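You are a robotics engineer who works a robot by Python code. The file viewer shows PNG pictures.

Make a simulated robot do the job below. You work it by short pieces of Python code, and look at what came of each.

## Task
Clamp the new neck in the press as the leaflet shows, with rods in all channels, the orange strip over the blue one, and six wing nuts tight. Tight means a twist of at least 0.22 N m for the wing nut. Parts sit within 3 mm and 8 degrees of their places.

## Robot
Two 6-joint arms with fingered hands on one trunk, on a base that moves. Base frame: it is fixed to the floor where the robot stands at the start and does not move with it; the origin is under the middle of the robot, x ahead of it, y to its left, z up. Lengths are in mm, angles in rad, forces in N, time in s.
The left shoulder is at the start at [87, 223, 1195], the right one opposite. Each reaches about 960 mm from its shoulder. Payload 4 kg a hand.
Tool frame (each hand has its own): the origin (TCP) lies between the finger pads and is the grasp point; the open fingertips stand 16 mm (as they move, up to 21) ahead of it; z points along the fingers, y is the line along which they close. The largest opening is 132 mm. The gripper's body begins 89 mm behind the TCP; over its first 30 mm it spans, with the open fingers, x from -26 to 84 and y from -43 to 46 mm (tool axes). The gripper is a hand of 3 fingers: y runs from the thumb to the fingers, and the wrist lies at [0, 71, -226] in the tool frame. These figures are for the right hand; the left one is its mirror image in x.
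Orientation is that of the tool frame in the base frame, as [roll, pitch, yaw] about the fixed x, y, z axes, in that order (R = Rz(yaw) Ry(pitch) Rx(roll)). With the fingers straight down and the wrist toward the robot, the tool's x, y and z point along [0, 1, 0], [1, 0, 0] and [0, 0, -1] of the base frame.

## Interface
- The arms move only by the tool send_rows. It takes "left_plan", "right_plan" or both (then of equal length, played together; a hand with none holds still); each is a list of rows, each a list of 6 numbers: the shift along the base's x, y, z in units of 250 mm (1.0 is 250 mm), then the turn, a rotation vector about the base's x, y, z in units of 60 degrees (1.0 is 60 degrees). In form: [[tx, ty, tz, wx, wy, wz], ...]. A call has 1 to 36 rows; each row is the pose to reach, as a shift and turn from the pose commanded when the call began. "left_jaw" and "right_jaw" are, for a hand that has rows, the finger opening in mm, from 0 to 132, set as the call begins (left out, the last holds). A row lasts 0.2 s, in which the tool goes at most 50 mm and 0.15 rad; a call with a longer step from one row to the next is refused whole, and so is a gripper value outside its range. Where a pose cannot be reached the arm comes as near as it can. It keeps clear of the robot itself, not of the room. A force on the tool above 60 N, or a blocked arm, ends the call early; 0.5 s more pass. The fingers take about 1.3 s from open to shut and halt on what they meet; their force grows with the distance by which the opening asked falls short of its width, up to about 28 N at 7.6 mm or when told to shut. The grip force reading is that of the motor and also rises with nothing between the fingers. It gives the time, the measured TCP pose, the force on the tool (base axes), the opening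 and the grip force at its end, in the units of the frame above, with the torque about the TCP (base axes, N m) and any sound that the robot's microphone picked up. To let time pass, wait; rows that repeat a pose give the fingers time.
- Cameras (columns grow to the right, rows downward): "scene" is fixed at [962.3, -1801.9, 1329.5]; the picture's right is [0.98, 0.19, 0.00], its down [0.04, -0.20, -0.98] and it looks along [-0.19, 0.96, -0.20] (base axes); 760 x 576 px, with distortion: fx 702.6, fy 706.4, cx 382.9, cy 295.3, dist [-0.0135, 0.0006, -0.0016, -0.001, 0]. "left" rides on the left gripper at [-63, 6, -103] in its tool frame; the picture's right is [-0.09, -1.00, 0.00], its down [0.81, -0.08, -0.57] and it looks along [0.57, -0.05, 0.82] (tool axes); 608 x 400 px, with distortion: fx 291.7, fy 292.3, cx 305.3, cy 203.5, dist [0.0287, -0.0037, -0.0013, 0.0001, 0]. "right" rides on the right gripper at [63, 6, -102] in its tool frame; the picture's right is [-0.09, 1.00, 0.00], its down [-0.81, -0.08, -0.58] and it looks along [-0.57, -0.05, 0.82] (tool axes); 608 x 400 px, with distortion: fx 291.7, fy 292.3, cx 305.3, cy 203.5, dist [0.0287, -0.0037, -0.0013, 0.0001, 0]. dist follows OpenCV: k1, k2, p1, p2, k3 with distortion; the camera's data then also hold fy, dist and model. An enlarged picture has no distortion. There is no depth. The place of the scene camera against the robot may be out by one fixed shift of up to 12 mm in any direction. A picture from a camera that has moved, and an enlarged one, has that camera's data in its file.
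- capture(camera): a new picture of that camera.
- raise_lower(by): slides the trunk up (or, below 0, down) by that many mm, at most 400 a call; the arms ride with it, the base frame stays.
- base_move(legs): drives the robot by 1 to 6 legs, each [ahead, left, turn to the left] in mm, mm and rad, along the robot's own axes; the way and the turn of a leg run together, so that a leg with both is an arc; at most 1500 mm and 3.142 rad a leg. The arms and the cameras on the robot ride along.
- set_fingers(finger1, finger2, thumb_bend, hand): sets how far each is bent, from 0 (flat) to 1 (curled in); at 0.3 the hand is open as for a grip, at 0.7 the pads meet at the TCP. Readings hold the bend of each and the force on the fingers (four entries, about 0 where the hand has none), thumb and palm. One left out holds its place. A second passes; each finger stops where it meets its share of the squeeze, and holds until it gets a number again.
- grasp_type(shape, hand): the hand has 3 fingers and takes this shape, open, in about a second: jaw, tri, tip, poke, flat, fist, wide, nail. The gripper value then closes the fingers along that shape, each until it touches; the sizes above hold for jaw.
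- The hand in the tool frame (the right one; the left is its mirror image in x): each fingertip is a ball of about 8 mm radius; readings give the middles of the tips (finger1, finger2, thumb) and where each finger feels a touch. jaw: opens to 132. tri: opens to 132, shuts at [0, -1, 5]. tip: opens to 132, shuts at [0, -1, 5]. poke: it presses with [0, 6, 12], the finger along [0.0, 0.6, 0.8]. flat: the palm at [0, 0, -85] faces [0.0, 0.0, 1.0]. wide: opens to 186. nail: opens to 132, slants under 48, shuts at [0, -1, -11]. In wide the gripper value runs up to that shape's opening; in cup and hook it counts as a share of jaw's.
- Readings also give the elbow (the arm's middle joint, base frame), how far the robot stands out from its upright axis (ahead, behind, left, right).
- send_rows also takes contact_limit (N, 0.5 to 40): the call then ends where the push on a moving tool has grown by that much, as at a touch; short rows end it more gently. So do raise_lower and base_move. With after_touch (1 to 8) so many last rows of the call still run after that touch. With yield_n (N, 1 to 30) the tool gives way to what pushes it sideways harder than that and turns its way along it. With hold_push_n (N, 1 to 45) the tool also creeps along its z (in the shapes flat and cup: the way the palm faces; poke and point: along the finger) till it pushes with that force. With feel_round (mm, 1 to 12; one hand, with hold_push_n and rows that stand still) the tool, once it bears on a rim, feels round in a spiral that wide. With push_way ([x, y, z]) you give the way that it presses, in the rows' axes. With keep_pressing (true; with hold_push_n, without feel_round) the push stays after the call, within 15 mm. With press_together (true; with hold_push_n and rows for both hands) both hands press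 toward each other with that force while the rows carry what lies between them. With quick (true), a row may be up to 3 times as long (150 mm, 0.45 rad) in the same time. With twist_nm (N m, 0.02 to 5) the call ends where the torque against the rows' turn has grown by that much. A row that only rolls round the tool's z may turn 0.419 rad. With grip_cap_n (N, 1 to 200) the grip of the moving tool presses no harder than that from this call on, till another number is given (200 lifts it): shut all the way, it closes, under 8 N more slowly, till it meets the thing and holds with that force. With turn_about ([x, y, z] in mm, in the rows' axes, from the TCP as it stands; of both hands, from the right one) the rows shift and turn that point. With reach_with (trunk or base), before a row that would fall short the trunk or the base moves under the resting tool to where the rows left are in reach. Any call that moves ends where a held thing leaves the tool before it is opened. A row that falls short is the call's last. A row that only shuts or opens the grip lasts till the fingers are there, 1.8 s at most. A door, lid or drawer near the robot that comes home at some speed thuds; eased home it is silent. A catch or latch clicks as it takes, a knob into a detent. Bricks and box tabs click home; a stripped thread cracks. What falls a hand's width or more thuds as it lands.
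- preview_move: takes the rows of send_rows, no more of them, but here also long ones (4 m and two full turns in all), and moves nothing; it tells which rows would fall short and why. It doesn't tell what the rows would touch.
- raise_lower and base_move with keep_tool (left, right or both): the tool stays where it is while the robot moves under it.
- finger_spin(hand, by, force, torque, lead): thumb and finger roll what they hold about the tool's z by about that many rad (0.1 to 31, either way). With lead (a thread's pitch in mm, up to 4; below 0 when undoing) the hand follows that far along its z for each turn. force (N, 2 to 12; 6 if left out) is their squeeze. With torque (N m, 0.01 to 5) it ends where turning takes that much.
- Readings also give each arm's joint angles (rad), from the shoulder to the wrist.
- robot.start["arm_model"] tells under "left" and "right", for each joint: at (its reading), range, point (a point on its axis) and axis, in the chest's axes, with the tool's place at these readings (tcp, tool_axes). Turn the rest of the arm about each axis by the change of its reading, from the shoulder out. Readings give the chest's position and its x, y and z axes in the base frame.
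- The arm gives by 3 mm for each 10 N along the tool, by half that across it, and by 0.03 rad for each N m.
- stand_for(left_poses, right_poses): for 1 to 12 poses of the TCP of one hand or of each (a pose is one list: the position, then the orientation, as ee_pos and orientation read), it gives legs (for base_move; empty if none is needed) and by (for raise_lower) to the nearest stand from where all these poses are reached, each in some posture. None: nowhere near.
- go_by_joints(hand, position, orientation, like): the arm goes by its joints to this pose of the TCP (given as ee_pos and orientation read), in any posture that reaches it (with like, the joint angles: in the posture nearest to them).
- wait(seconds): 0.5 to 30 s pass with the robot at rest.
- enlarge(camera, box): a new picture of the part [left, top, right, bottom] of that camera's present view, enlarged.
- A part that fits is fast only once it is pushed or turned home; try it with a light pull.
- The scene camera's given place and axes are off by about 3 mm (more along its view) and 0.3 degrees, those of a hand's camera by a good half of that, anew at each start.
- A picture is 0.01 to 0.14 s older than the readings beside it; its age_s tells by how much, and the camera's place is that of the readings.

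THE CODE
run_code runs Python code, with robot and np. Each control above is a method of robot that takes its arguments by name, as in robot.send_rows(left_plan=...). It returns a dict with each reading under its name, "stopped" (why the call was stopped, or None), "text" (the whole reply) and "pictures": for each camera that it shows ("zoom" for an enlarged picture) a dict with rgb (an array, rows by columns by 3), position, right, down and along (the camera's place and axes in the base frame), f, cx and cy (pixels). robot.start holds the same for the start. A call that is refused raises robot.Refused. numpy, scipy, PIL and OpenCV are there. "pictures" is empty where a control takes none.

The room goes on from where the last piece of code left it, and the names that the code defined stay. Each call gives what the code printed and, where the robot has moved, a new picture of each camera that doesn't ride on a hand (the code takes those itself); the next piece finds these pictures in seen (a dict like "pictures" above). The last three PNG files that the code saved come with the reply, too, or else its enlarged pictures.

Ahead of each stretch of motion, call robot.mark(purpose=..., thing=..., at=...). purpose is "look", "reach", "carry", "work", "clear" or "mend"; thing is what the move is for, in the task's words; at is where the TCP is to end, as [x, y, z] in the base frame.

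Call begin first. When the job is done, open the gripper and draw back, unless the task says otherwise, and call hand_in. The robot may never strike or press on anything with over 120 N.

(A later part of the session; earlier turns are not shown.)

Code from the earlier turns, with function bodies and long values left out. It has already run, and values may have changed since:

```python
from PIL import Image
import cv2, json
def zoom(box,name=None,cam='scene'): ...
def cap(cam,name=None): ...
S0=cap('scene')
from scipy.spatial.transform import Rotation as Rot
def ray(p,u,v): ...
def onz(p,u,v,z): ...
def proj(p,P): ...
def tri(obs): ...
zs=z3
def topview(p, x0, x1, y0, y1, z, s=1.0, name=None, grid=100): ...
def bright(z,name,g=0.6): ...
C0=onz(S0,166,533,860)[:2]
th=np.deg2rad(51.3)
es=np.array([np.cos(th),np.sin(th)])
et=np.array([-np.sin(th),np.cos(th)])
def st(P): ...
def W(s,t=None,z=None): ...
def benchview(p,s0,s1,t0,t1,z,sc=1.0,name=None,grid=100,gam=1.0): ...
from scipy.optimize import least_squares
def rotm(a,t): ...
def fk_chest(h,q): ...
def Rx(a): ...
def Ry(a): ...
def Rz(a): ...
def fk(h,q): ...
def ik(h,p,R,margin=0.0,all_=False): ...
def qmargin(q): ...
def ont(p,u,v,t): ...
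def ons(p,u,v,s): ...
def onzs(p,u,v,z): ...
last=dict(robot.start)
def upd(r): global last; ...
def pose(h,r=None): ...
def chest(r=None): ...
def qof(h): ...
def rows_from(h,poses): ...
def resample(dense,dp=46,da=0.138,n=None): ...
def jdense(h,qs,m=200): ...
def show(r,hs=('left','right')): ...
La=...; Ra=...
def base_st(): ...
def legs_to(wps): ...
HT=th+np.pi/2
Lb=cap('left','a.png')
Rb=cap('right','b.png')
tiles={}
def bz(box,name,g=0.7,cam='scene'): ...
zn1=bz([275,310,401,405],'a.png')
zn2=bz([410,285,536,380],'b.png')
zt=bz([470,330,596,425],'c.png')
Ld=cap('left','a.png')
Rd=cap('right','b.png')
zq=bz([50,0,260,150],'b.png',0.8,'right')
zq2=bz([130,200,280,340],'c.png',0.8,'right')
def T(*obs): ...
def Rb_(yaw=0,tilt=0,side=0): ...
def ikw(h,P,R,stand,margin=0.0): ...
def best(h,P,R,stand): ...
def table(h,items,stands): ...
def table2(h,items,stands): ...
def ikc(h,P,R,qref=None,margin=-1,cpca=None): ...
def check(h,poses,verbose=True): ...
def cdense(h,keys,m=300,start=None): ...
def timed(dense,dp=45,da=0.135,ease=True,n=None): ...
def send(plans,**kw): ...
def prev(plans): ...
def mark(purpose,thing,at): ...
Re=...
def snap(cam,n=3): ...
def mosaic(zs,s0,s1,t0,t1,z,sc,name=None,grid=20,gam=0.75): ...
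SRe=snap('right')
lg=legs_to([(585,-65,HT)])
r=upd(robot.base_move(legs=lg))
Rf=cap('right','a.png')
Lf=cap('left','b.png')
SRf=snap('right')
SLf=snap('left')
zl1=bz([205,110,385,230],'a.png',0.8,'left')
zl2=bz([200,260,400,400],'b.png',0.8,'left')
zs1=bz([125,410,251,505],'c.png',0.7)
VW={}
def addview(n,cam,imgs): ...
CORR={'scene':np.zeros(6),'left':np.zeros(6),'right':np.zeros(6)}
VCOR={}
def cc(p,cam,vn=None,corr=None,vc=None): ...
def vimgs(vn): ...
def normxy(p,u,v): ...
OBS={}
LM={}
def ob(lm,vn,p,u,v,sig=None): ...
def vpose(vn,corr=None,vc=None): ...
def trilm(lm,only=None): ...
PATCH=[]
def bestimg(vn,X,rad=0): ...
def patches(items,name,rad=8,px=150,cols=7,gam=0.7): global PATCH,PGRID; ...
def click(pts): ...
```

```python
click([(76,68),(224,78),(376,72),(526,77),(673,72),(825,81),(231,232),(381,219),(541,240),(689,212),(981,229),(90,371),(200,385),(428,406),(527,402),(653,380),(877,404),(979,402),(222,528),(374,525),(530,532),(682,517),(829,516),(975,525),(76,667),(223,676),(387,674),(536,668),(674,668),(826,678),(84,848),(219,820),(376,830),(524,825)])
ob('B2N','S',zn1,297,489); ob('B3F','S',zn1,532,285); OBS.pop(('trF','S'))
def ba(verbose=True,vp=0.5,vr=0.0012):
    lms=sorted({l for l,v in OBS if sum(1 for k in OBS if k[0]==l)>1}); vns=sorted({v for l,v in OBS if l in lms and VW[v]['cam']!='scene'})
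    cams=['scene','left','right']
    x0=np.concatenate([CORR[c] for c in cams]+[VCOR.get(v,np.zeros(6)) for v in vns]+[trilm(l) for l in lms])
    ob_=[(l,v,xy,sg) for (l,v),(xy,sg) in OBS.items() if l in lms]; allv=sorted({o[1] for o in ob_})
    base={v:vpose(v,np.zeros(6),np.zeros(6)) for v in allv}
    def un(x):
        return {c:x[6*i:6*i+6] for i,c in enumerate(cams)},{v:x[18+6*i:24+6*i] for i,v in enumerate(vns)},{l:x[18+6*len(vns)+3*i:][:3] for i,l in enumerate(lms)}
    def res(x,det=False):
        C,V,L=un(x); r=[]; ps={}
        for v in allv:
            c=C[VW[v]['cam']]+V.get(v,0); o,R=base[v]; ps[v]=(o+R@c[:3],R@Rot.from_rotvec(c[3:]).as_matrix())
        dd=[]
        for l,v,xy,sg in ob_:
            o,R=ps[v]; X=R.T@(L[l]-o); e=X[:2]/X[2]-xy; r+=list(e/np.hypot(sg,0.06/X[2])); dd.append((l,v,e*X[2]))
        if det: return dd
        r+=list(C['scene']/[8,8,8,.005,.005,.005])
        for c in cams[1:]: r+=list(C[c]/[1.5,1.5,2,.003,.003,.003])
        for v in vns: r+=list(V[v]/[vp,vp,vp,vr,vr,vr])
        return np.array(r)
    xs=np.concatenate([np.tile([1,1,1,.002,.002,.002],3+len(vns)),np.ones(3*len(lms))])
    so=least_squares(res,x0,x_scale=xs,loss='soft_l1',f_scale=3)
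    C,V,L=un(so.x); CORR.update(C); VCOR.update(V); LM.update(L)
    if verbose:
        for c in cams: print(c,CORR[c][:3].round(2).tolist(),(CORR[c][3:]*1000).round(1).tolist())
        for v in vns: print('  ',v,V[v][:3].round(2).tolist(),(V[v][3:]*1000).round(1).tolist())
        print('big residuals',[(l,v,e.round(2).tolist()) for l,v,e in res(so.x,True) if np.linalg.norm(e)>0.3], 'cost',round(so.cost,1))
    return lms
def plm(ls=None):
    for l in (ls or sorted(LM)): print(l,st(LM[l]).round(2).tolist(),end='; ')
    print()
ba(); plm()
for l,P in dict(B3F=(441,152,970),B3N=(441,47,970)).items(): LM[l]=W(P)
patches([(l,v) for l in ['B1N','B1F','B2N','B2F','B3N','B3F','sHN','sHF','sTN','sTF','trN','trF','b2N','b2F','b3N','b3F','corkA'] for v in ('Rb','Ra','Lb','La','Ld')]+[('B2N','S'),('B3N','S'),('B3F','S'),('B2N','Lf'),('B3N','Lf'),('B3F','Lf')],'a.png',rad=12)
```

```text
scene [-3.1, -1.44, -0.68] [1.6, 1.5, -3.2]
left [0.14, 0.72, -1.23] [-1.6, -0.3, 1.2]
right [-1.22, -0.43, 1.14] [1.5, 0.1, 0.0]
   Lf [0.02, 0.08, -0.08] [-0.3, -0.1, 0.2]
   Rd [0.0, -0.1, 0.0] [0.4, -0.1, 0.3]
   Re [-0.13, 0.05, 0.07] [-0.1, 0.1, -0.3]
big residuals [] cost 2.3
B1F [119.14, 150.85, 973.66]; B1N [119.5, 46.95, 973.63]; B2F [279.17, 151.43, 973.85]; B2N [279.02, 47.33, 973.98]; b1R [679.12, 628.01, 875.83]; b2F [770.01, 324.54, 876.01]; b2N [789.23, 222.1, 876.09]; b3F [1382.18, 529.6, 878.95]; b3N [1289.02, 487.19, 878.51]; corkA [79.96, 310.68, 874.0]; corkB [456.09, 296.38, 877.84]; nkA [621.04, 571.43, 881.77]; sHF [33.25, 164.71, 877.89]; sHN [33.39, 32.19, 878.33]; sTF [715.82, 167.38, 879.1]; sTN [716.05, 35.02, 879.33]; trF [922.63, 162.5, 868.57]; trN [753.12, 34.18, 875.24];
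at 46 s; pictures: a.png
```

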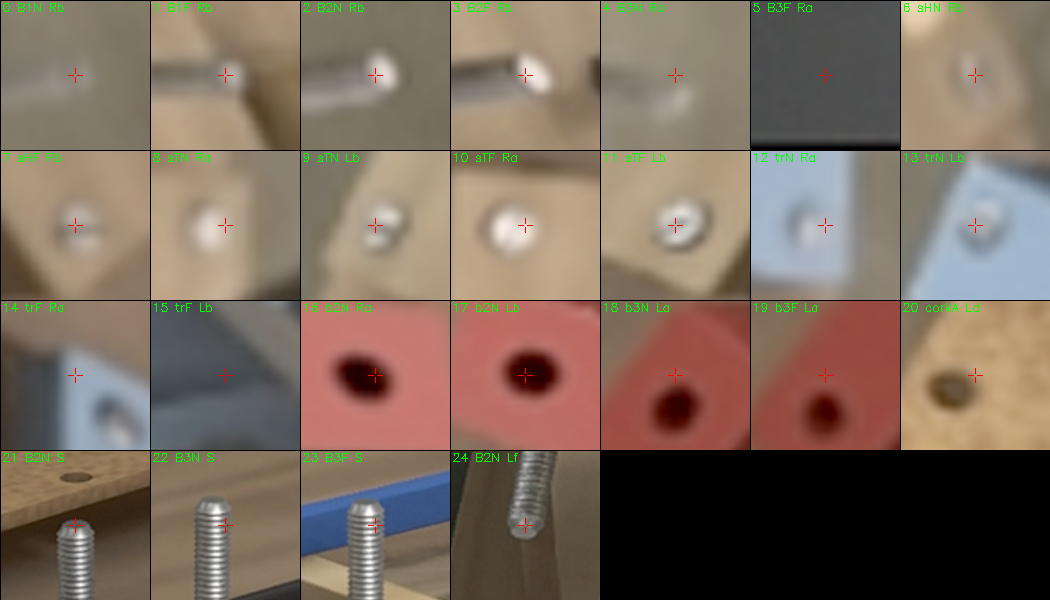

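```python
def ob(lm,vn,p,u,v,sig=None):
    OBS[(lm,vn)]=(normxy(p,u,v),sig or max((0.4 if 'dist' in p else 0.8)/p['f'],0.0002))
click([(232,76),(382,73),(533,75),(973,74),(77,229),(213,226),(382,227),(513,228),(680,225),(812,228),(982,224),(116,420),(364,378),(532,373),(676,409),(825,413),(952,390),(76,523),(212,501),(366,503),(525,529)])
ba(); plm()
mosaic(vimgs('Rf'),820,1320,470,630,882,0.5,'a.png');
mosaic(vimgs('Lf'),20,200,20,180,886,0.25,'b.png');
z=bz([140,200,290,400],'c.png',0.8,'right'); VW['Rf']['imgs'].append(z); zrf=z
```

```text
scene [-1.47, -1.98, -1.52] [1.3, 0.2, -1.8]
left [-0.28, 0.84, -1.99] [-0.9, -0.5, 1.7]
right [-1.55, -0.44, 1.62] [2.6, 1.5, -0.1]
   La [-0.05, -0.02, 0.04] [0.0, -0.2, -0.1]
   Lb [-0.09, 0.03, 0.08] [-0.2, -0.4, 0.0]
   Ld [0.12, -0.06, -0.11] [0.1, 0.5, -0.1]
   Lf [-0.01, 0.14, -0.13] [-0.1, -0.0, 0.5]
   Ra [0.11, 0.01, -0.05] [-0.1, 0.2, 0.2]
   Rb [-0.14, 0.16, 0.04] [-0.3, 0.1, -0.5]
   Rd [-0.0, -0.14, 0.02] [0.6, -0.1, 0.4]
   Re [-0.14, -0.07, 0.09] [0.2, 0.0, -0.1]
big residuals [('sHN', 'Rb', [0.51, 0.38]), ('sHF', 'Rb', [0.11, -0.36]), ('sTN', 'Ra', [-0.04, 0.37]), ('trN', 'Lb', [0.02, 0.35]), ('trF', 'Ra', [0.37, -0.41])] cost 5.7
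B1F [118.5, 150.14, 974.54]; B1N [119.06, 46.37, 974.29]; B2F [278.46, 150.62, 974.56]; B2N [278.71, 46.67, 974.91]; B3F [441.0, 152.0, 970.0]; B3N [441.0, 47.0, 970.0]; b1R [678.89, 629.31, 875.89]; b2F [769.58, 324.92, 875.9]; b2N [788.84, 222.4, 875.95]; b3F [1386.42, 534.28, 876.97]; b3N [1292.16, 491.07, 876.77]; corkA [78.38, 309.52, 877.53]; corkB [454.57, 295.11, 878.76]; nkA [620.81, 572.56, 881.87]; sHF [32.63, 164.22, 878.77]; sHN [32.89, 31.74, 879.0]; sTF [715.66, 167.71, 878.9]; sTN [716.08, 35.45, 878.95]; trF [917.13, 159.54, 874.82]; trN [753.11, 34.65, 874.82];
at 46 s; pictures: a.png, b.png, c.png
```

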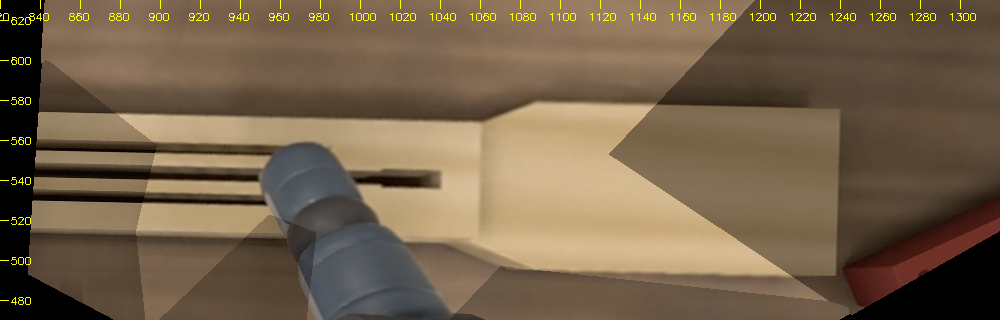

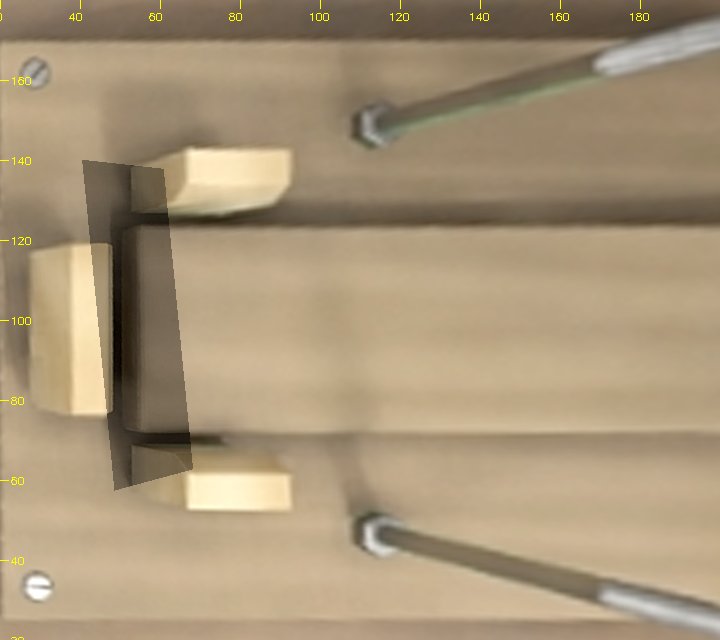

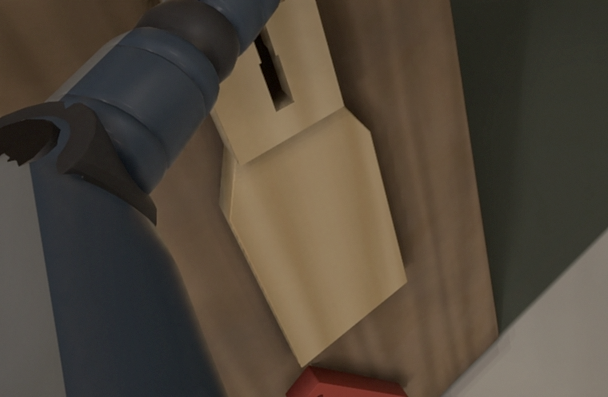

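```python
def setframe():
    global th,es,et,C0,HT
    a=(LM['sHN']+LM['sHF'])/2; b=(LM['sTN']+LM['sTF'])/2; d=(b-a)[:2]
    th=np.arctan2(d[1],d[0]); es=np.array([np.cos(th),np.sin(th)]); et=np.array([-np.sin(th),np.cos(th)]); HT=th+np.pi/2
    C0=a[:2]-33*es-100*et
setframe(); print(np.rad2deg(th),C0); plm()
def TV(*obs):
    X,e=tri([(cc(p,VW[vn]['cam'],vn),u,v) for vn,p,u,v in obs]); return st(X).round(2).tolist(),e
def OZ(vn,p,u,v,z): return st(onz(cc(p,VW[vn]['cam'],vn),u,v,z)).round(2)
print('head near',TV(('Rf',zrf,301,366),('S',zn2,589,167)),'far',TV(('Rf',zrf,406,282),('S',zn2,460,138)))
print('shaft end near',TV(('Rf',zrf,243,165),('S',zn2,290,205)),'far',TV(('Rf',zrf,344,107),('S',zn2,207,184)))
print('heel',OZ('S',zn1,241,232,882),OZ('S',zn1,160,201,882),OZ('S',zn1,243,284,860),OZ('Rd',zq,77,5,882))
print('chan',TV(('S',zn1,242,207),('Rd',zq,137,41)),TV(('S',zn2,213,199),('Rf',zrf,285,107)))
print('end block top inner corners',TV(('Lf',zl1,227,131),('S',zs1,235,396)),TV(('Lf',zl1,377,143),('S',zs1,161,337)))
print('chamfer low',TV(('Lf',zl1,227,162),('S',zs1,280,402)))
print('bed',TV(('Lf',zl1,211,183),('S',zs1,345,434)),TV(('Lf',zl1,385,195),('S',zs1,252,358)))
print('near block top',TV(('Lf',zl1,145,214),('S',zs1,380,388)),TV(('Lf',zl1,146,286),('S',zs1,475,359)))
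mosaic(vimgs('Re'),660,760,40,160,897,0.2,'a.png',grid=10);
mosaic(vimgs('Lf'),20,120,40,160,897,0.2,'b.png',grid=10);
```

```text
51.60176771952691 [  542.6 -1067. ]
B1F [119.02, 151.7, 974.54]; B1N [119.03, 47.94, 974.29]; B2F [278.97, 151.35, 974.56]; B2N [278.68, 47.4, 974.91]; B3F [441.52, 151.87, 970.0]; B3N [440.97, 46.87, 970.0]; b1R [681.92, 627.92, 875.89]; b2F [771.01, 323.05, 875.9]; b2N [789.73, 220.44, 875.95]; b3F [1388.95, 529.16, 876.97]; b3N [1294.45, 486.45, 876.77]; corkA [79.74, 311.3, 877.53]; corkB [455.84, 294.91, 878.76]; nkA [623.54, 571.48, 881.87]; sHF [33.22, 166.24, 878.77]; sHN [32.78, 33.76, 879.0]; sTF [716.26, 166.13, 878.9]; sTN [715.99, 33.87, 878.95]; trF [917.69, 156.9, 874.82]; trN [753.01, 32.88, 874.82]; 
head near ([1250.38, 488.13, 875.12], [0.34, 0.34]) far ([1254.53, 573.26, 874.66], [0.07, 0.07])
shaft end near ([1063.47, 508.91, 881.37], [0.44, 0.44]) far ([1066.89, 565.82, 880.39], [0.82, 0.82])
heel [591.9 520.  882. ] [593.3 577.8 882. ] [594.2 522.7 860. ] [593.4 520.2 882. ]
chan ([613.18, 549.67, 881.93], [0.02, 0.02]) ([1043.03, 537.21, 882.53], [0.24, 0.24])
end block top inner corners ([32.04, 79.98, 900.92], [0.54, 0.54]) ([31.56, 119.82, 901.2], [0.41, 0.41])
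chamfer low ([42.85, 79.93, 896.37], [0.07, 0.07])
bed ([55.3, 74.62, 886.34], [0.31, 0.31]) ([54.9, 125.26, 886.55], [0.73, 0.73])
near block top ([57.35, 58.36, 903.21], [0.07, 0.07]) ([80.82, 58.21, 903.33], [0.26, 0.26])
at 46 s; pictures: a.png, b.png
```

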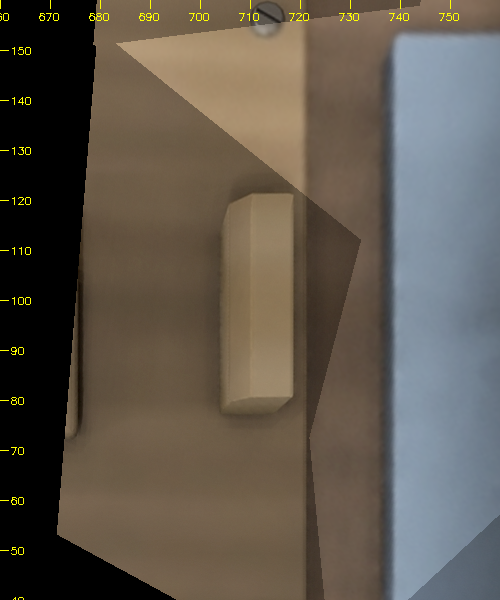

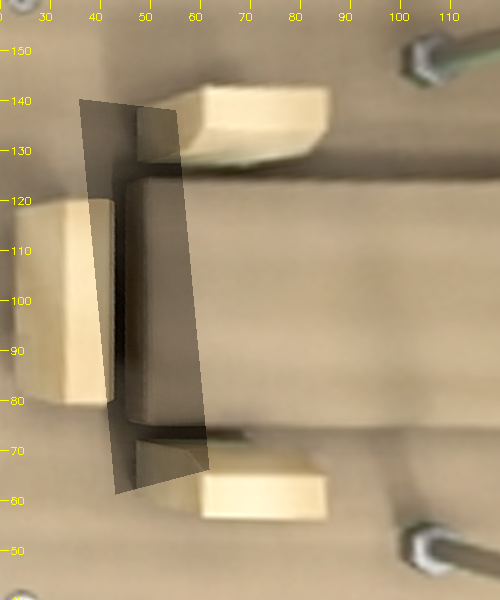

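```python
print(last['right_fingertips'],last['left_fingertips'],base_st())
NY=-1.66
G=np.array([927.6,540.6,885.5])
cp,ca=chest()
for dz in (0,-20,-40):
  for tl in (3,5,7):
    q=ikc('right',W(G),Rb_(NY,tl),cpca=(cp+[0,0,dz],ca)); print(dz,tl,None if q is None else (q.round(2).tolist(),round(qmargin(q),2)))
def mintilt(h,P,yaw,dz=0,m=0.1,cpca=None):
    cp,ca=cpca or chest()
    for tl in np.arange(0,70,1.):
        q=ikc(h,W(P),Rb_(yaw,tl),cpca=(cp+[0,0,dz],ca))
        if q is not None and qmargin(q)>=m and q[3]>0.4: return tl
for dz in (0,80):
    print(dz,[(P,mintilt('right',P,0,dz)) for P in [(927,540,900),(927,540,930),(927,540,965),(927,540,1000),(900,480,1020),(800,380,1020),(700,330,1020),(600,300,1020),(500,240,1020),(420,150,1020),(379,100,1020),(379,100,980),(379,100,940),(379,100,912)]])
```

```text
[[11.5, 52.2, 4.6], [-12.3, 51.7, 4.9], [-0.6, -54.6, 4.1]] [[-12.3, 74.6, 5.3], [12.1, 74.0, 4.9], [-0.3, -75.3, 3.9]] (array([584.3, -73.3]), 2.463)
0 3 ([0.19, 0.82, 0.0, 0.41, -0.11, -1.87, -0.17], np.float64(0.14))
0 5 ([0.2, 0.74, 0.0, 0.57, -0.11, -1.91, -0.18], np.float64(0.1))
0 7 ([0.2, 0.69, 0.0, 0.67, -0.1, -1.93, -0.19], np.float64(0.08))
-20 3 ([0.19, 0.75, 0.0, 0.61, -0.11, -1.99, -0.19], np.float64(0.01))
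-20 5 ([0.2, 0.7, 0.0, 0.71, -0.11, -2.01, -0.19], np.float64(0.0))
-20 7 ([0.2, 0.66, 0.0, 0.79, -0.11, -2.01, -0.2], np.float64(-0.0))
-40 3 ([0.19, 0.72, 0.0, 0.73, -0.12, -2.08, -0.2], np.float64(-0.07))
-40 5 ([0.2, 0.68, 0.0, 0.81, -0.12, -2.08, -0.2], np.float64(-0.08))
-40 7 ([0.2, 0.64, 0.0, 0.88, -0.11, -2.08, -0.21], np.float64(-0.08))
0 [((927, 540, 900), np.float64(21.0)), ((927, 540, 930), np.float64(29.0)), ((927, 540, 965), np.float64(35.0)), ((927, 540, 1000), np.float64(41.0)), ((900, 480, 1020), np.float64(46.0)), ((800, 380, 1020), np.float64(46.0)), ((700, 330, 1020), np.float64(46.0)), ((600, 300, 1020), np.float64(48.0)), ((500, 240, 1020), np.float64(52.0)), ((420, 150, 1020), np.float64(58.0)), ((379, 100, 1020), np.float64(60.0)), ((379, 100, 980), np.float64(37.0)), ((379, 100, 940), np.float64(14.0)), ((379, 100, 912), np.float64(0.0))]
80 [((927, 540, 900), np.float64(13.0)), ((927, 540, 930), np.float64(8.0)), ((927, 540, 965), np.float64(3.0)), ((927, 540, 1000), np.float64(27.0)), ((900, 480, 1020), np.float64(34.0)), ((800, 380, 1020), np.float64(36.0)), ((700, 330, 1020), np.float64(35.0)), ((600, 300, 1020), np.float64(34.0)), ((500, 240, 1020), np.float64(32.0)), ((420, 150, 1020), np.float64(25.0)), ((379, 100, 1020), np.float64(14.0)), ((379, 100, 980), np.float64(0.0)), ((379, 100, 940), np.float64(0.0)), ((379, 100, 912), np.float64(0.0))]
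at 46 s; pictures: none, as the robot has not moved
```

```python
for h in ('left','right'):
    cp,ca=chest(); p,R,E,Wr=fk(h,qof(h)); pm,Rm=pose(h)
    print(h,ca.T@(pm-cp)-p,Rot.from_matrix(Rm@(ca@R).T).as_rotvec()*1000, st(last[h+'_elbow']))
G=np.array([927.6,540.6,878.5]); RG=Rb_(NY,5)
qG=ikc('right',W(G),RG); print(qG.round(2).tolist())
d,Q=jdense('right',[qG]); 
for p,R in d[::20]+[d[-1]]: print(st(p),'thumb',st(p+R@[0,-52,4]),'fing',st(p+R@[0,50,5]))
```

```text
left [ 1.9 -2.   1.2] [ 1.1  0.8 -2.5] [ 304.     8.9 1122.7]
right [0.9 2.1 0.8] [1.9 2.1 1.3] [ 835.1  128.6 1144. ]
[0.2, 0.76, 0.0, 0.5, -0.11, -1.87, -0.18]
[ 908.9  547.6 1035.6] thumb [909.1 511.8 997.7] fing [ 908.8  588.  1065.5]
[ 913.2  558.2 1012.3] thumb [913.  520.  976.8] fing [ 913.5  600.5 1039.5]
[916.9 566.3 990.3] thumb [916.3 525.8 957.4] fing [ 917.5  610.2 1014.7]
[919.9 571.8 969.9] thumb [919.  529.3 939.6] fing [920.8 617.2 991.4]
[922.3 574.8 951. ] thumb [921.2 530.4 923.6] fing [923.5 621.5 969.5]
[924.2 575.2 933.9] thumb [922.8 529.2 909.5] fing [925.5 623.  949.4]
[925.4 573.2 918.7] thumb [923.9 525.7 897.3] fing [926.9 621.9 931. ]
[926.2 568.7 905.6] thumb [924.6 519.9 887.3] fing [927.7 618.1 914.7]
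[926.4 561.8 894.5] thumb [924.8 511.9 879.4] fing [928.  611.6 900.4]
[926.2 552.5 885.6] thumb [924.7 501.7 873.8] fing [927.7 602.6 888.2]
[925.5 541.5 879.3] thumb [924.1 490.1 870.7] fing [926.9 591.8 878.8]
at 46 s; pictures: none, as the robot has not moved
```

```python
keys=[(W(925,545,960),Rb_(NY,32)),(W(927,541,910),Rb_(NY,21)),(W(927.6,540.6,890),Rb_(NY,12)),(W(927.6,540.6,880),Rb_(NY,5))]
pR=timed(cdense('right',keys),dp=25,da=0.08); check('right',pR)
for p,R in pR: print(st(p),'thumb',st(p+R@[0,-58,4]),'fing',st(p+R@[0,56,5]))
if prev({'right':pR}):
    mark('reach','neck',W(G))
    send({'right':pR},right_jaw=96); print(last['right_fingertips'])
    Rg=cap('right','a.png'); addview('Rg','right',[Rg]+snap('right'))
```

```text
right: 11 rows, min margin 0.05 at 0, max dq 0.17, elbow z>= 1141, end q [0.2, 0.76, 0.0, 0.52, -0.11, -1.88, -0.18]
[ 913.1  547.4 1022.1] thumb [912.9 506.2 981.1] fing [ 913.3  593.  1055.1]
[919.  546.8 999.5] thumb [918.2 503.7 960.5] fing [ 919.9  593.9 1030.1]
[923.3 545.8 976.4] thumb [922.1 500.4 940.1] fing [ 924.6  594.7 1004.2]
[925.4 544.6 953.1] thumb [924.  496.8 920. ] fing [926.9 595.2 977.5]
[926.3 542.6 931.2] thumb [924.9 492.5 901.7] fing [927.8 594.9 951.7]
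[926.9 541.2 913.9] thumb [925.4 489.  888.3] fing [928.4 594.9 930.4]
[927.3 540.8 901.8] thumb [925.7 486.8 880.2] fing [928.9 595.6 914.3]
[927.6 540.6 892.9] thumb [926.  485.2 875.3] fing [929.2 596.2 901.2]
[927.6 540.6 885.6] thumb [926.  484.  872.3] fing [929.2 596.6 889.7]
[927.6 540.6 881.5] thumb [925.9 483.4 871.2] fing [929.2 596.8 882.7]
[927.6 540.6 880. ] thumb [925.9 483.2 871. ] fing [929.2 596.8 879.9]
every row is in reach
t 48.8 stopped: None base [963.0, -654.5, 2.463] chest [959.8, -654.6, 1493.5]
  right st [928.9 542.2 879.5] ori [3.06, 0.0, -2.269] F [-0.4, -0.5, 0.9] T [0.0, -0.04, 0.05] w 95.1 gf 0.1 q [0.201, 0.761, 0.0, 0.508, -0.11, -1.874, -0.18]
[[12.1, 55.7, 4.4], [-11.9, 56.3, 5.2], [0.3, -56.9, 4.2]]
snap 3.6 s
at 49 s; pictures: scene, a.png
```

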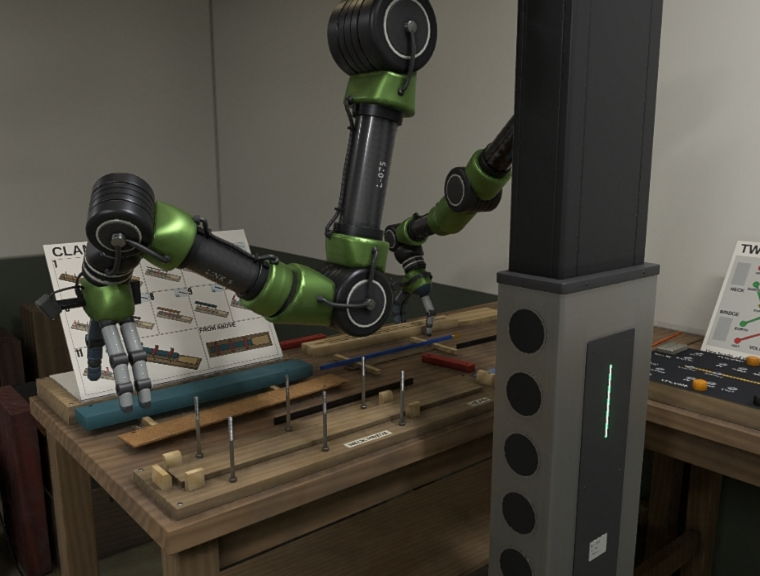

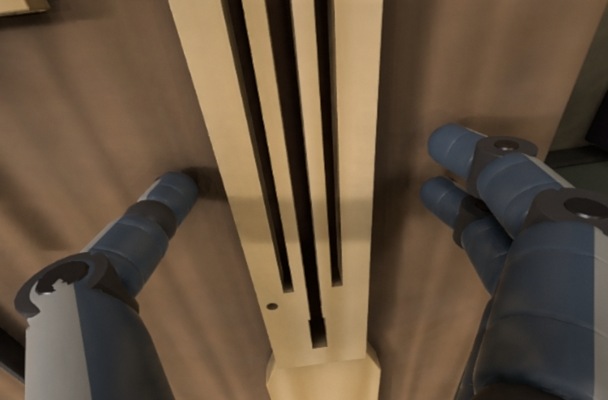

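```python
mosaic(vimgs('Rg'),860,1080,500,580,882,0.2,'a.png',grid=10);
LM['nkB']=W(OZ('Rg',Rg,272,306,882)); print(st(LM['nkB']))
patches([('nkB','Rg'),('nkB','S'),('nkB','Rd'),('nkB','Re')],'b.png',cols=4,px=200)
```

```text
[997.6 513.9 882. ]
at 49 s; pictures: a.png, b.png
```

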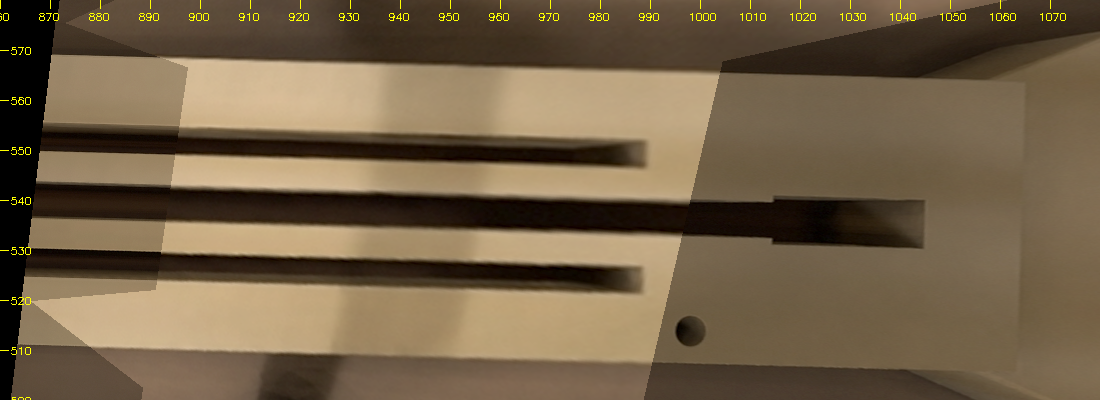

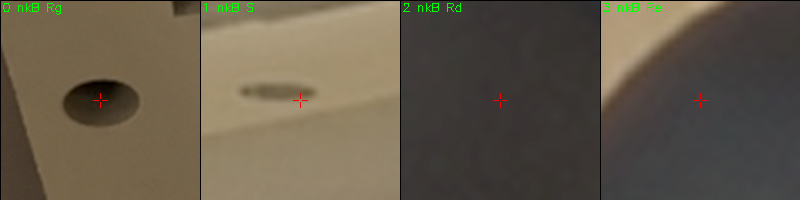

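```python
click([(101,103),(278,92)]); ba(); setframe(); plm(['nkA','nkB','sHN','sTN','B1N'])
def edges(im,s0,t1,sc,s,thr=6,half=6):
    g=im.astype(float).mean(2); c=int((s-s0)/sc); pr=g[:,c-half:c+half+1].mean(1); d=np.gradient(cv2.GaussianBlur(pr[:,None],(1,0),0,sigmaY=1.0)[:,0]) 
    out=[]
    for i in range(2,len(d)-2):
        a=abs(d[i])
        if a>thr and a>=abs(d[i-1]) and a>abs(d[i+1]):
            y0,y1,y2=np.abs(d[i-1:i+2]); o=0.5*(y0-y2)/(y0-2*y1+y2); out.append((round(t1-(i+o)*sc,2),int(d[i])))
    return out
im=mosaic(vimgs('Rg'),860,1080,500,580,st(LM['nkB'])[2],0.2,None,grid=0)
for s in (875,928,975,1030): print(s,edges(im,860,580,0.2,s,3))
```

```text
scene [-1.66, -1.87, -1.14] [1.6, 0.3, -1.7]
left [-0.31, 0.93, -2.02] [-1.0, -0.7, 1.7]
right [-1.36, -0.62, 1.64] [2.4, 1.6, -0.2]
   La [-0.08, -0.03, 0.06] [0.0, -0.3, -0.1]
   Lb [-0.08, 0.01, 0.08] [-0.1, -0.4, 0.0]
   Ld [0.13, -0.06, -0.12] [0.1, 0.6, -0.2]
   Lf [0.01, 0.18, -0.15] [-0.2, 0.1, 0.5]
   Ra [0.08, 0.02, -0.08] [-0.1, 0.1, 0.2]
   Rb [-0.15, 0.16, 0.06] [-0.3, 0.1, -0.5]
   Rd [0.01, -0.15, 0.02] [0.6, 0.0, 0.4]
   Re [-0.11, 0.03, 0.05] [0.1, 0.1, -0.1]
   Rg [0.02, -0.13, 0.05] [0.1, 0.0, 0.0]
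big residuals [('sHN', 'Rb', [0.47, 0.35]), ('sHF', 'Rb', [0.12, -0.4]), ('sTN', 'Ra', [-0.08, 0.36]), ('trN', 'Lb', [0.05, 0.34]), ('trF', 'Ra', [0.38, -0.42])] cost 5.9
nkA [623.64, 571.33, 882.23]; nkB [995.88, 514.31, 883.26]; sHN [32.76, 33.79, 879.27]; sTN [715.91, 33.9, 879.18]; B1N [118.97, 47.94, 974.52]; 
875 [(np.float64(574.18), -4), (np.float64(568.67), 28), (np.float64(555.19), -15), (np.float64(554.46), -10), (np.float64(553.6), -8), (np.float64(552.15), 3), (np.float64(549.62), 33), (np.float64(543.48), -24), (np.float64(536.43), 23), (np.float64(530.39), -38), (np.float64(528.8), 3), (np.float64(526.37), 6), (np.float64(524.8), 19), (np.float64(521.05), 14), (np.float64(513.79), -4), (np.float64(512.99), -5), (np.float64(512.65), -5), (np.float64(511.38), -19)]
928 [(np.float64(567.2), 26), (np.float64(553.52), -19), (np.float64(551.6), -11), (np.float64(548.22), 29), (np.float64(541.7), -28), (np.float64(535.0), 25), (np.float64(528.62), -32), (np.float64(527.56), 3), (np.float64(525.09), 6), (np.float64(523.29), 19), (np.float64(509.73), -15)]
975 [(np.float64(565.88), 19), (np.float64(552.26), -17), (np.float64(550.58), -11), (np.float64(546.96), 23), (np.float64(540.19), -23), (np.float64(533.83), 26), (np.float64(527.24), -26), (np.float64(523.61), 7), (np.float64(521.97), 21), (np.float64(508.39), -12)]
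1030 [(np.float64(573.38), -10), (np.float64(564.45), 21), (np.float64(540.3), -13), (np.float64(531.0), 23), (np.float64(506.98), -14)]
at 49 s; pictures: none, as the robot has not moved
```

```python
p,R=pose('right'); tgt=(W(928,538.8,879.3),R)
mark('reach','neck',tgt[0])
send({'right':[tgt]*6},right_jaw=40)
print(last['right_fingertips'],last['right_finger forces'],last.get('right_touch'))
Rh=cap('right','a.png')
```

```text
t 50.2 stopped: None base [963.0, -654.5, 2.463] chest [959.8, -654.4, 1493.5]
  right st [928.  539.4 878.2] ori [3.058, 0.0, -2.269] F [0.8, -0.2, 0.3] T [0.04, 0.04, 0.01] w 53.2 gf 27.7 q [0.199, 0.73, 0.0, 0.564, -0.11, -1.895, -0.183]
[[11.9, 34.8, 5.7], [-11.8, 35.1, 5.0], [0.0, -34.4, 3.7]] [13.0, 13.0, 0.1, 0.0, 26.3, 0.0] [[11.6, 29.6, 5.0], [-12.5, 29.9, 5.2], [-0.2, -27.8, 3.5]]
at 50 s; pictures: scene, a.png
```

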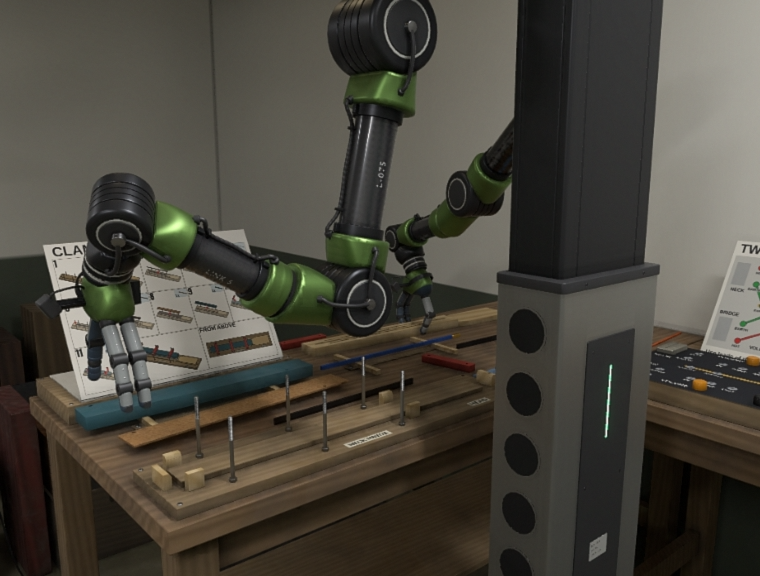

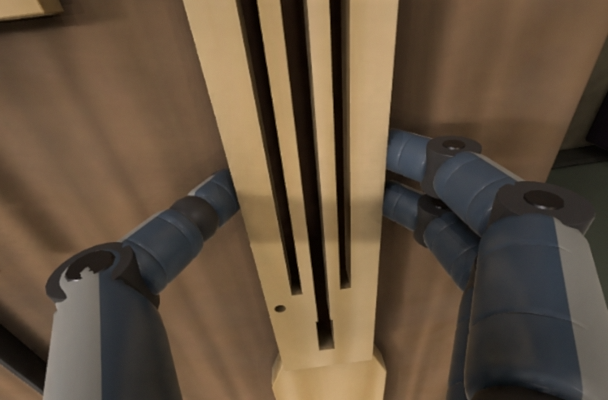

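```python
addview('Rh','right',[Rh]+snap('right')); gp_neck=pose('right'); print(last['trunk travel left (down, up)'])
mark('carry','neck',W(379,100,905))
r=upd(robot.raise_lower(by=80)); show(r); print(last['right_finger forces'],last['right_touch'])
Ri=cap('right','a.png')
```

```text
snap 4.7 s
[-746.0, 94.0]
t 51.8 stopped: None base [963.0, -654.5, 2.463] chest [959.6, -653.3, 1574.0]
  left st [ -15.   107.7 1112. ] ori [3.137, 0.005, 0.901] F [0.1, -0.5, -0.4] T [-0.01, 0.02, 0.0] w 130.5 gf 0.1 q [1.511, 0.065, 0.0, 2.026, 0.747, -1.916, 1.965]
  right st [927.1 538.1 958.3] ori [3.06, -0.002, -2.269] F [-0.4, -0.4, -5.7] T [-0.05, 0.02, 0.04] w 52.6 gf 28.0 q [0.201, 0.728, 0.0, 0.571, -0.11, -1.902, -0.183]
[13.8, 13.7, 0.0, 0.0, 27.4, 0.1] [[11.6, 29.6, 4.0], [-11.6, 29.9, 4.5], [0.0, -28.3, 4.0]]
at 52 s; pictures: scene, a.png
```

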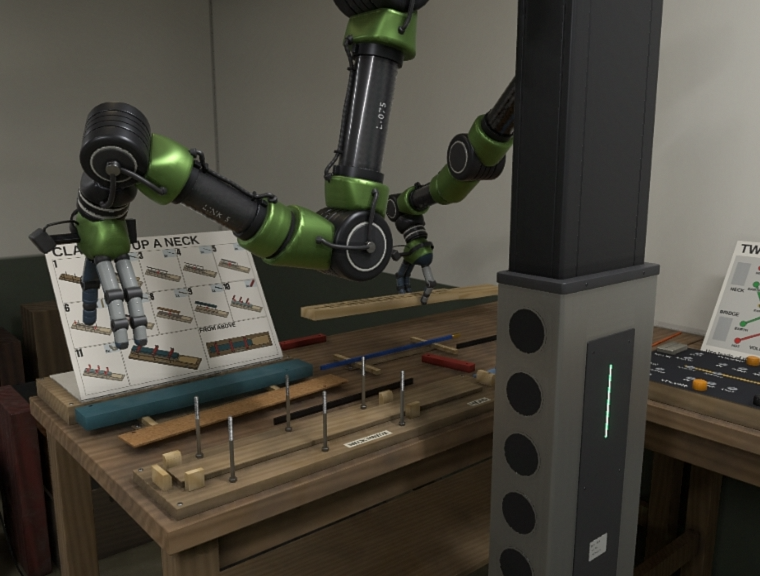

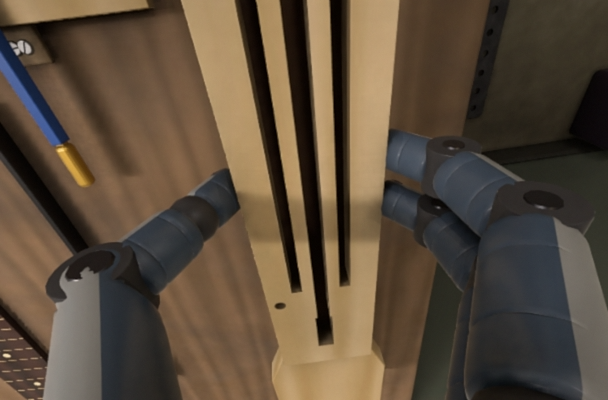

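```python
SH={'left':np.array([80.5,220.5,1]),'right':np.array([80.,-220.5,1])}
addview('Ri','right',[Ri]+snap('right'))
itR=[('neckP5',(379,100,905),Rb_(0,5)),('neckP5+80',(379,100,985),Rb_(0,5)),
('blue',(750,427,885),Rb_()),('blue+30',(750,427,915),Rb_()),('rodP',(280,100,915),Rb_()),('rodP+60',(280,100,975),Rb_()),('orange',(1250,45,862),Rb_(5)),('orange+40',(1250,45,902),Rb_(5)),('carb2',(1065,355,868),Rb_()),('carb2+30',(1065,355,898),Rb_()),
('pin',(910,120,890),Rb_(-60)),('pinP2',(447,77,925),Rb_(0)),('fret',(1195,195,862),Rb_(-7)),('fret+40',(1195,195,902),Rb_(-7)),('carb1',(470,230,868),Rb_())]
table('right',itR,[(585,-110,1574),(585,-130,1574),(585,-150,1574),(585,-170,1574),(585,-150,1550),(585,-170,1550),(585,-190,1550)])
```

```text
snap 4.7 s
                    (585, -110, 1574)      (585, -130, 1574)      (585, -150, 1574)      (585, -170, 1574)      (585, -150, 1550)      (585, -170, 1550)      (585, -190, 1550)
neckP5          m0.33 e1.18 z1221 t21   m0.32 e1.15 z1225 t9  m0.31 e1.10 z1229 t-1 m0.30 e1.06 z1234 t-11  m0.24 e1.20 z1202 t-4 m0.23 e1.16 z1207 t-15 m0.23 e1.11 z1212 t-24
neckP5+80       m0.12 e1.46 z1217 t17   m0.11 e1.43 z1220 t4  m0.09 e1.39 z1224 t-7 m0.08 e1.35 z1227 t-18  m0.04 e1.46 z1200 t-7 m0.03 e1.42 z1204 t-18 m0.02 e1.38 z1208 t-29
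blue           m0.13 e0.63 z1275 t197 m0.27 e0.31 z1319 t225                    ---                    --- m0.24 e0.28 z1312 t220                    ---                    ---
blue+30        m-0.01 e0.84 z1261 t177 m0.05 e0.68 z1282 t186 m0.17 e0.42 z1318 t204                    --- m0.02 e0.66 z1271 t181 m0.16 e0.36 z1314 t202                    ---
rodP            m0.50 e0.55 z1299 t62  m0.40 e0.44 z1316 t56                    ---                    ---  m0.42 e0.58 z1282 t40  m0.42 e0.45 z1301 t36                    ---
rodP+60         m0.29 e0.93 z1274 t51  m0.28 e0.87 z1281 t41  m0.28 e0.81 z1289 t32  m0.29 e0.74 z1299 t24  m0.21 e0.92 z1260 t30  m0.22 e0.86 z1268 t21  m0.22 e0.79 z1279 t13
orange          m0.53 e0.96 z1228 t17   m0.51 e0.92 z1232 t5  m0.50 e0.88 z1236 t-5 m0.49 e0.83 z1242 t-15 m0.43 e1.01 z1207 t-10 m0.42 e0.97 z1211 t-21 m0.41 e0.92 z1217 t-30
orange+40       m0.41 e1.15 z1221 t11  m0.40 e1.12 z1224 t-1 m0.38 e1.09 z1228 t-13 m0.37 e1.05 z1232 t-24 m0.32 e1.19 z1201 t-15 m0.30 e1.15 z1205 t-27 m0.29 e1.11 z1209 t-37
carb2          m0.28 e0.53 z1281 t175                    ---                    ---                    ---                    ---                    ---                    ---
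carb2+30       m0.12 e0.78 z1261 t152 m0.18 e0.63 z1281 t157 m0.29 e0.37 z1317 t174                    --- m0.13 e0.65 z1266 t148 m0.24 e0.39 z1302 t163                    ---
pin            m-0.07 e1.74 z1207 t-92 m-0.06 e1.71 z1204 t-103 m-0.06 e1.67 z1202 t-113 m-0.05 e1.64 z1200 t-121 m-0.12 e1.75 z1179 t-117 m-0.12 e1.72 z1176 t-125 m-0.11 e1.68 z1175 t-132
pinP2           m0.18 e1.47 z1203 t-3 m0.16 e1.44 z1205 t-16 m0.14 e1.41 z1207 t-28 m0.12 e1.37 z1209 t-40 m0.08 e1.49 z1182 t-30 m0.06 e1.45 z1184 t-41 m0.05 e1.41 z1187 t-52
fret            m0.31 e0.75 z1251 t85  m0.33 e0.65 z1263 t82  m0.38 e0.51 z1281 t82                    ---  m0.25 e0.73 z1239 t66  m0.28 e0.61 z1254 t65  m0.35 e0.43 z1279 t69
fret+40         m0.16 e0.99 z1239 t71  m0.17 e0.92 z1247 t65  m0.19 e0.84 z1256 t60  m0.21 e0.74 z1269 t56  m0.10 e0.96 z1226 t53  m0.12 e0.88 z1236 t48  m0.14 e0.78 z1249 t44
carb1           m0.23 e0.94 z1232 t80  m0.24 e0.86 z1241 t76  m0.27 e0.76 z1252 t74  m0.30 e0.64 z1268 t76  m0.17 e0.91 z1220 t63  m0.19 e0.81 z1231 t62  m0.23 e0.69 z1246 t62
at 52 s; pictures: 162_zoom.png, 163_zoom.png, 164_zoom.png
```

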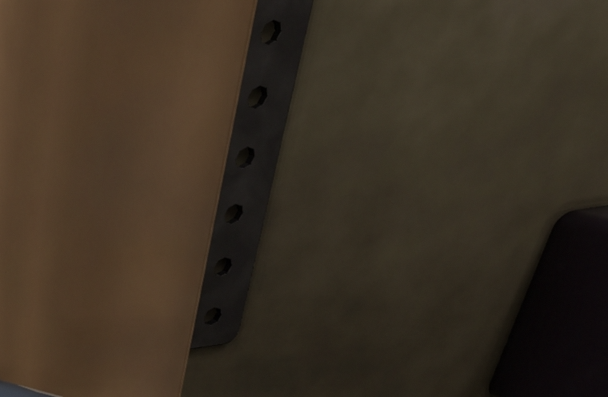

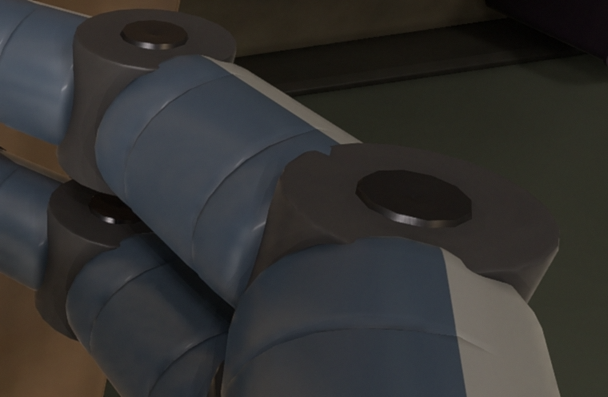

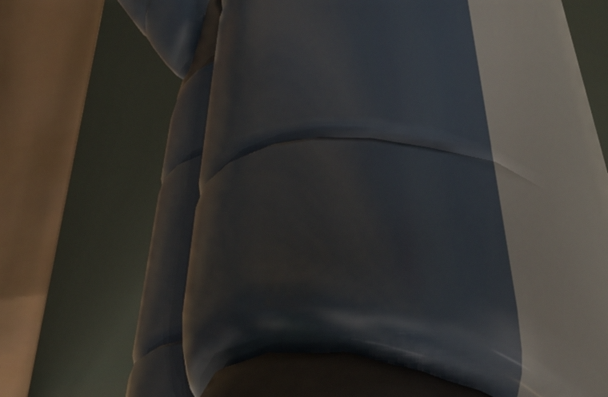

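```python
def body(h,q,cpca=None):
    cp,ca=cpca or chest(); p,R,E,Wr=fk(h,q); S=SH[h]; sg=1 if h=='right' else -1
    pts=[]
    for a,b,r0,n in ((S,E,50,6),(E,Wr,50,6),(Wr,p+R@[0,0,-120],50,3)):
        for f in np.linspace(0,1,n): pts.append(np.r_[a+f*(b-a),r0])
    pts+= [np.r_[S,85],np.r_[E,80],np.r_[Wr,55],np.r_[p+R@[sg*70,6,-105],30],np.r_[p+R@[0,0,-45],50],np.r_[p,22]]
    pts=np.array(pts); pts[:,:3]=pts[:,:3]@ca.T+cp; return pts
def gap(qL,qR,cpca=None):
    A=body('left',qL,cpca);B=body('right',qR,cpca)
    return (np.linalg.norm(A[:,None,:3]-B[None,:,:3],axis=2)-A[:,None,3]-B[None,:,3]).min()
cpca=(W(585,-112,1574),Rz(HT))
for P,sd in [((-60,100,1020),0),((-90,100,1010),0),((-90,100,1010),-8),((-60,100,1000),-8),((-60,100,1020),-12)]:
    q=ikc('left',W(P),Rb_(180,0,sd),cpca=cpca); print(P,sd,q.round(2).tolist(),round(qmargin(q),2),st(body('left',q,cpca)[16,:3]),
      [round(gap(q,ikc('right',W(p),Rb_(0,tl),cpca=cpca),cpca)) for p,tl in [((420,150,1025),25),((379,100,1020),14),((280,100,1020),10),((280,100,920),0)]], st(W(0,0,0)+100*Rb_(180,0,sd)[:,2]))
```

```text
(-60, 100, 1020) 0 [1.43, 0.13, 0.0, 1.66, 0.69, -1.65, 1.82] 0.36 [ 278.6  -19.3 1208.2] [61, 21, -9, 51] [   0.    0. -100.]
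(-90, 100, 1010) 0 [1.44, 0.21, 0.0, 1.53, 0.69, -1.62, 1.78] 0.39 [ 250.5  -16.3 1216. ] [77, 36, -4, 61] [   0.    0. -100.]
(-90, 100, 1010) -8 [1.45, 0.3, 0.0, 1.4, 0.72, -1.7, 1.84] 0.31 [ 220.   -13.5 1227.4] [98, 56, 6, 75] [ 13.9  -0.  -99. ]
(-60, 100, 1000) -8 [1.44, 0.21, 0.0, 1.49, 0.72, -1.69, 1.85] 0.32 [ 249.6  -16.3 1216.3] [77, 37, -4, 61] [ 13.9  -0.  -99. ]
(-60, 100, 1020) -12 [1.44, 0.26, 0.0, 1.48, 0.74, -1.77, 1.92] 0.24 [ 233.8  -14.7 1221.9] [88, 46, 1, 69] [ 20.8   0.  -97.8]
at 52 s; pictures: none, as the robot has not moved
```

```python
lg=legs_to([(585,-112,HT)]); print(lg)
r=upd(robot.base_move(legs=lg)); show(r); print(base_st())
Rj=cap('right'); addview('Rj','right',[Rj]+snap('right'))
keysL=[(W(-135,100,1020),Rb_(180,0,-12))]
P0=st(pose('right')[0]); print(P0)
pts=[(915,490,1000),(850,420,1025),(700,330,1025),(520,235,1025),(420,150,1025),(379,102,1010),(379,100,975)]
print([(P,mintilt('right',P,0,0,0.07)) for P in [(925,498,970),(922,495,985)]+pts])
```

```text
[[-38.6241557279827, -0.8885962519444061, 0.008660804544797784]]
t 53.6 stopped: None base [993.3, -681.4, 2.472] chest [987.7, -675.5, 1573.4]
  left st [ -17.    65.3 1112.8] ori [3.133, 0.004, 0.912] F [-0.2, -0.2, -0.5] T [0.0, -0.02, 0.01] w 130.5 gf 0.0 q [1.51, 0.065, 0.0, 2.026, 0.745, -1.915, 1.967]
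  right st [923.6 505.3 957.5] ori [3.062, 0.0, -2.261] F [0.1, 0.4, -4.7] T [-0.02, 0.01, -0.01] w 52.6 gf 27.7 q [0.199, 0.731, 0.0, 0.564, -0.11, -1.899, -0.183]
(array([ 582. , -113.8]), 2.472)
snap 3.7 s
[923.6 505.3 957.5]
[((925, 498, 970), np.float64(17.0)), ((922, 495, 985), np.float64(22.0)), ((915, 490, 1000), np.float64(26.0)), ((850, 420, 1025), np.float64(35.0)), ((700, 330, 1025), np.float64(34.0)), ((520, 235, 1025), np.float64(32.0)), ((420, 150, 1025), np.float64(24.0)), ((379, 102, 1010), np.float64(8.0)), ((379, 100, 975), np.float64(0.0))]
at 54 s; pictures: scene, 173_zoom.png, 174_zoom.png, 175_zoom.png
```

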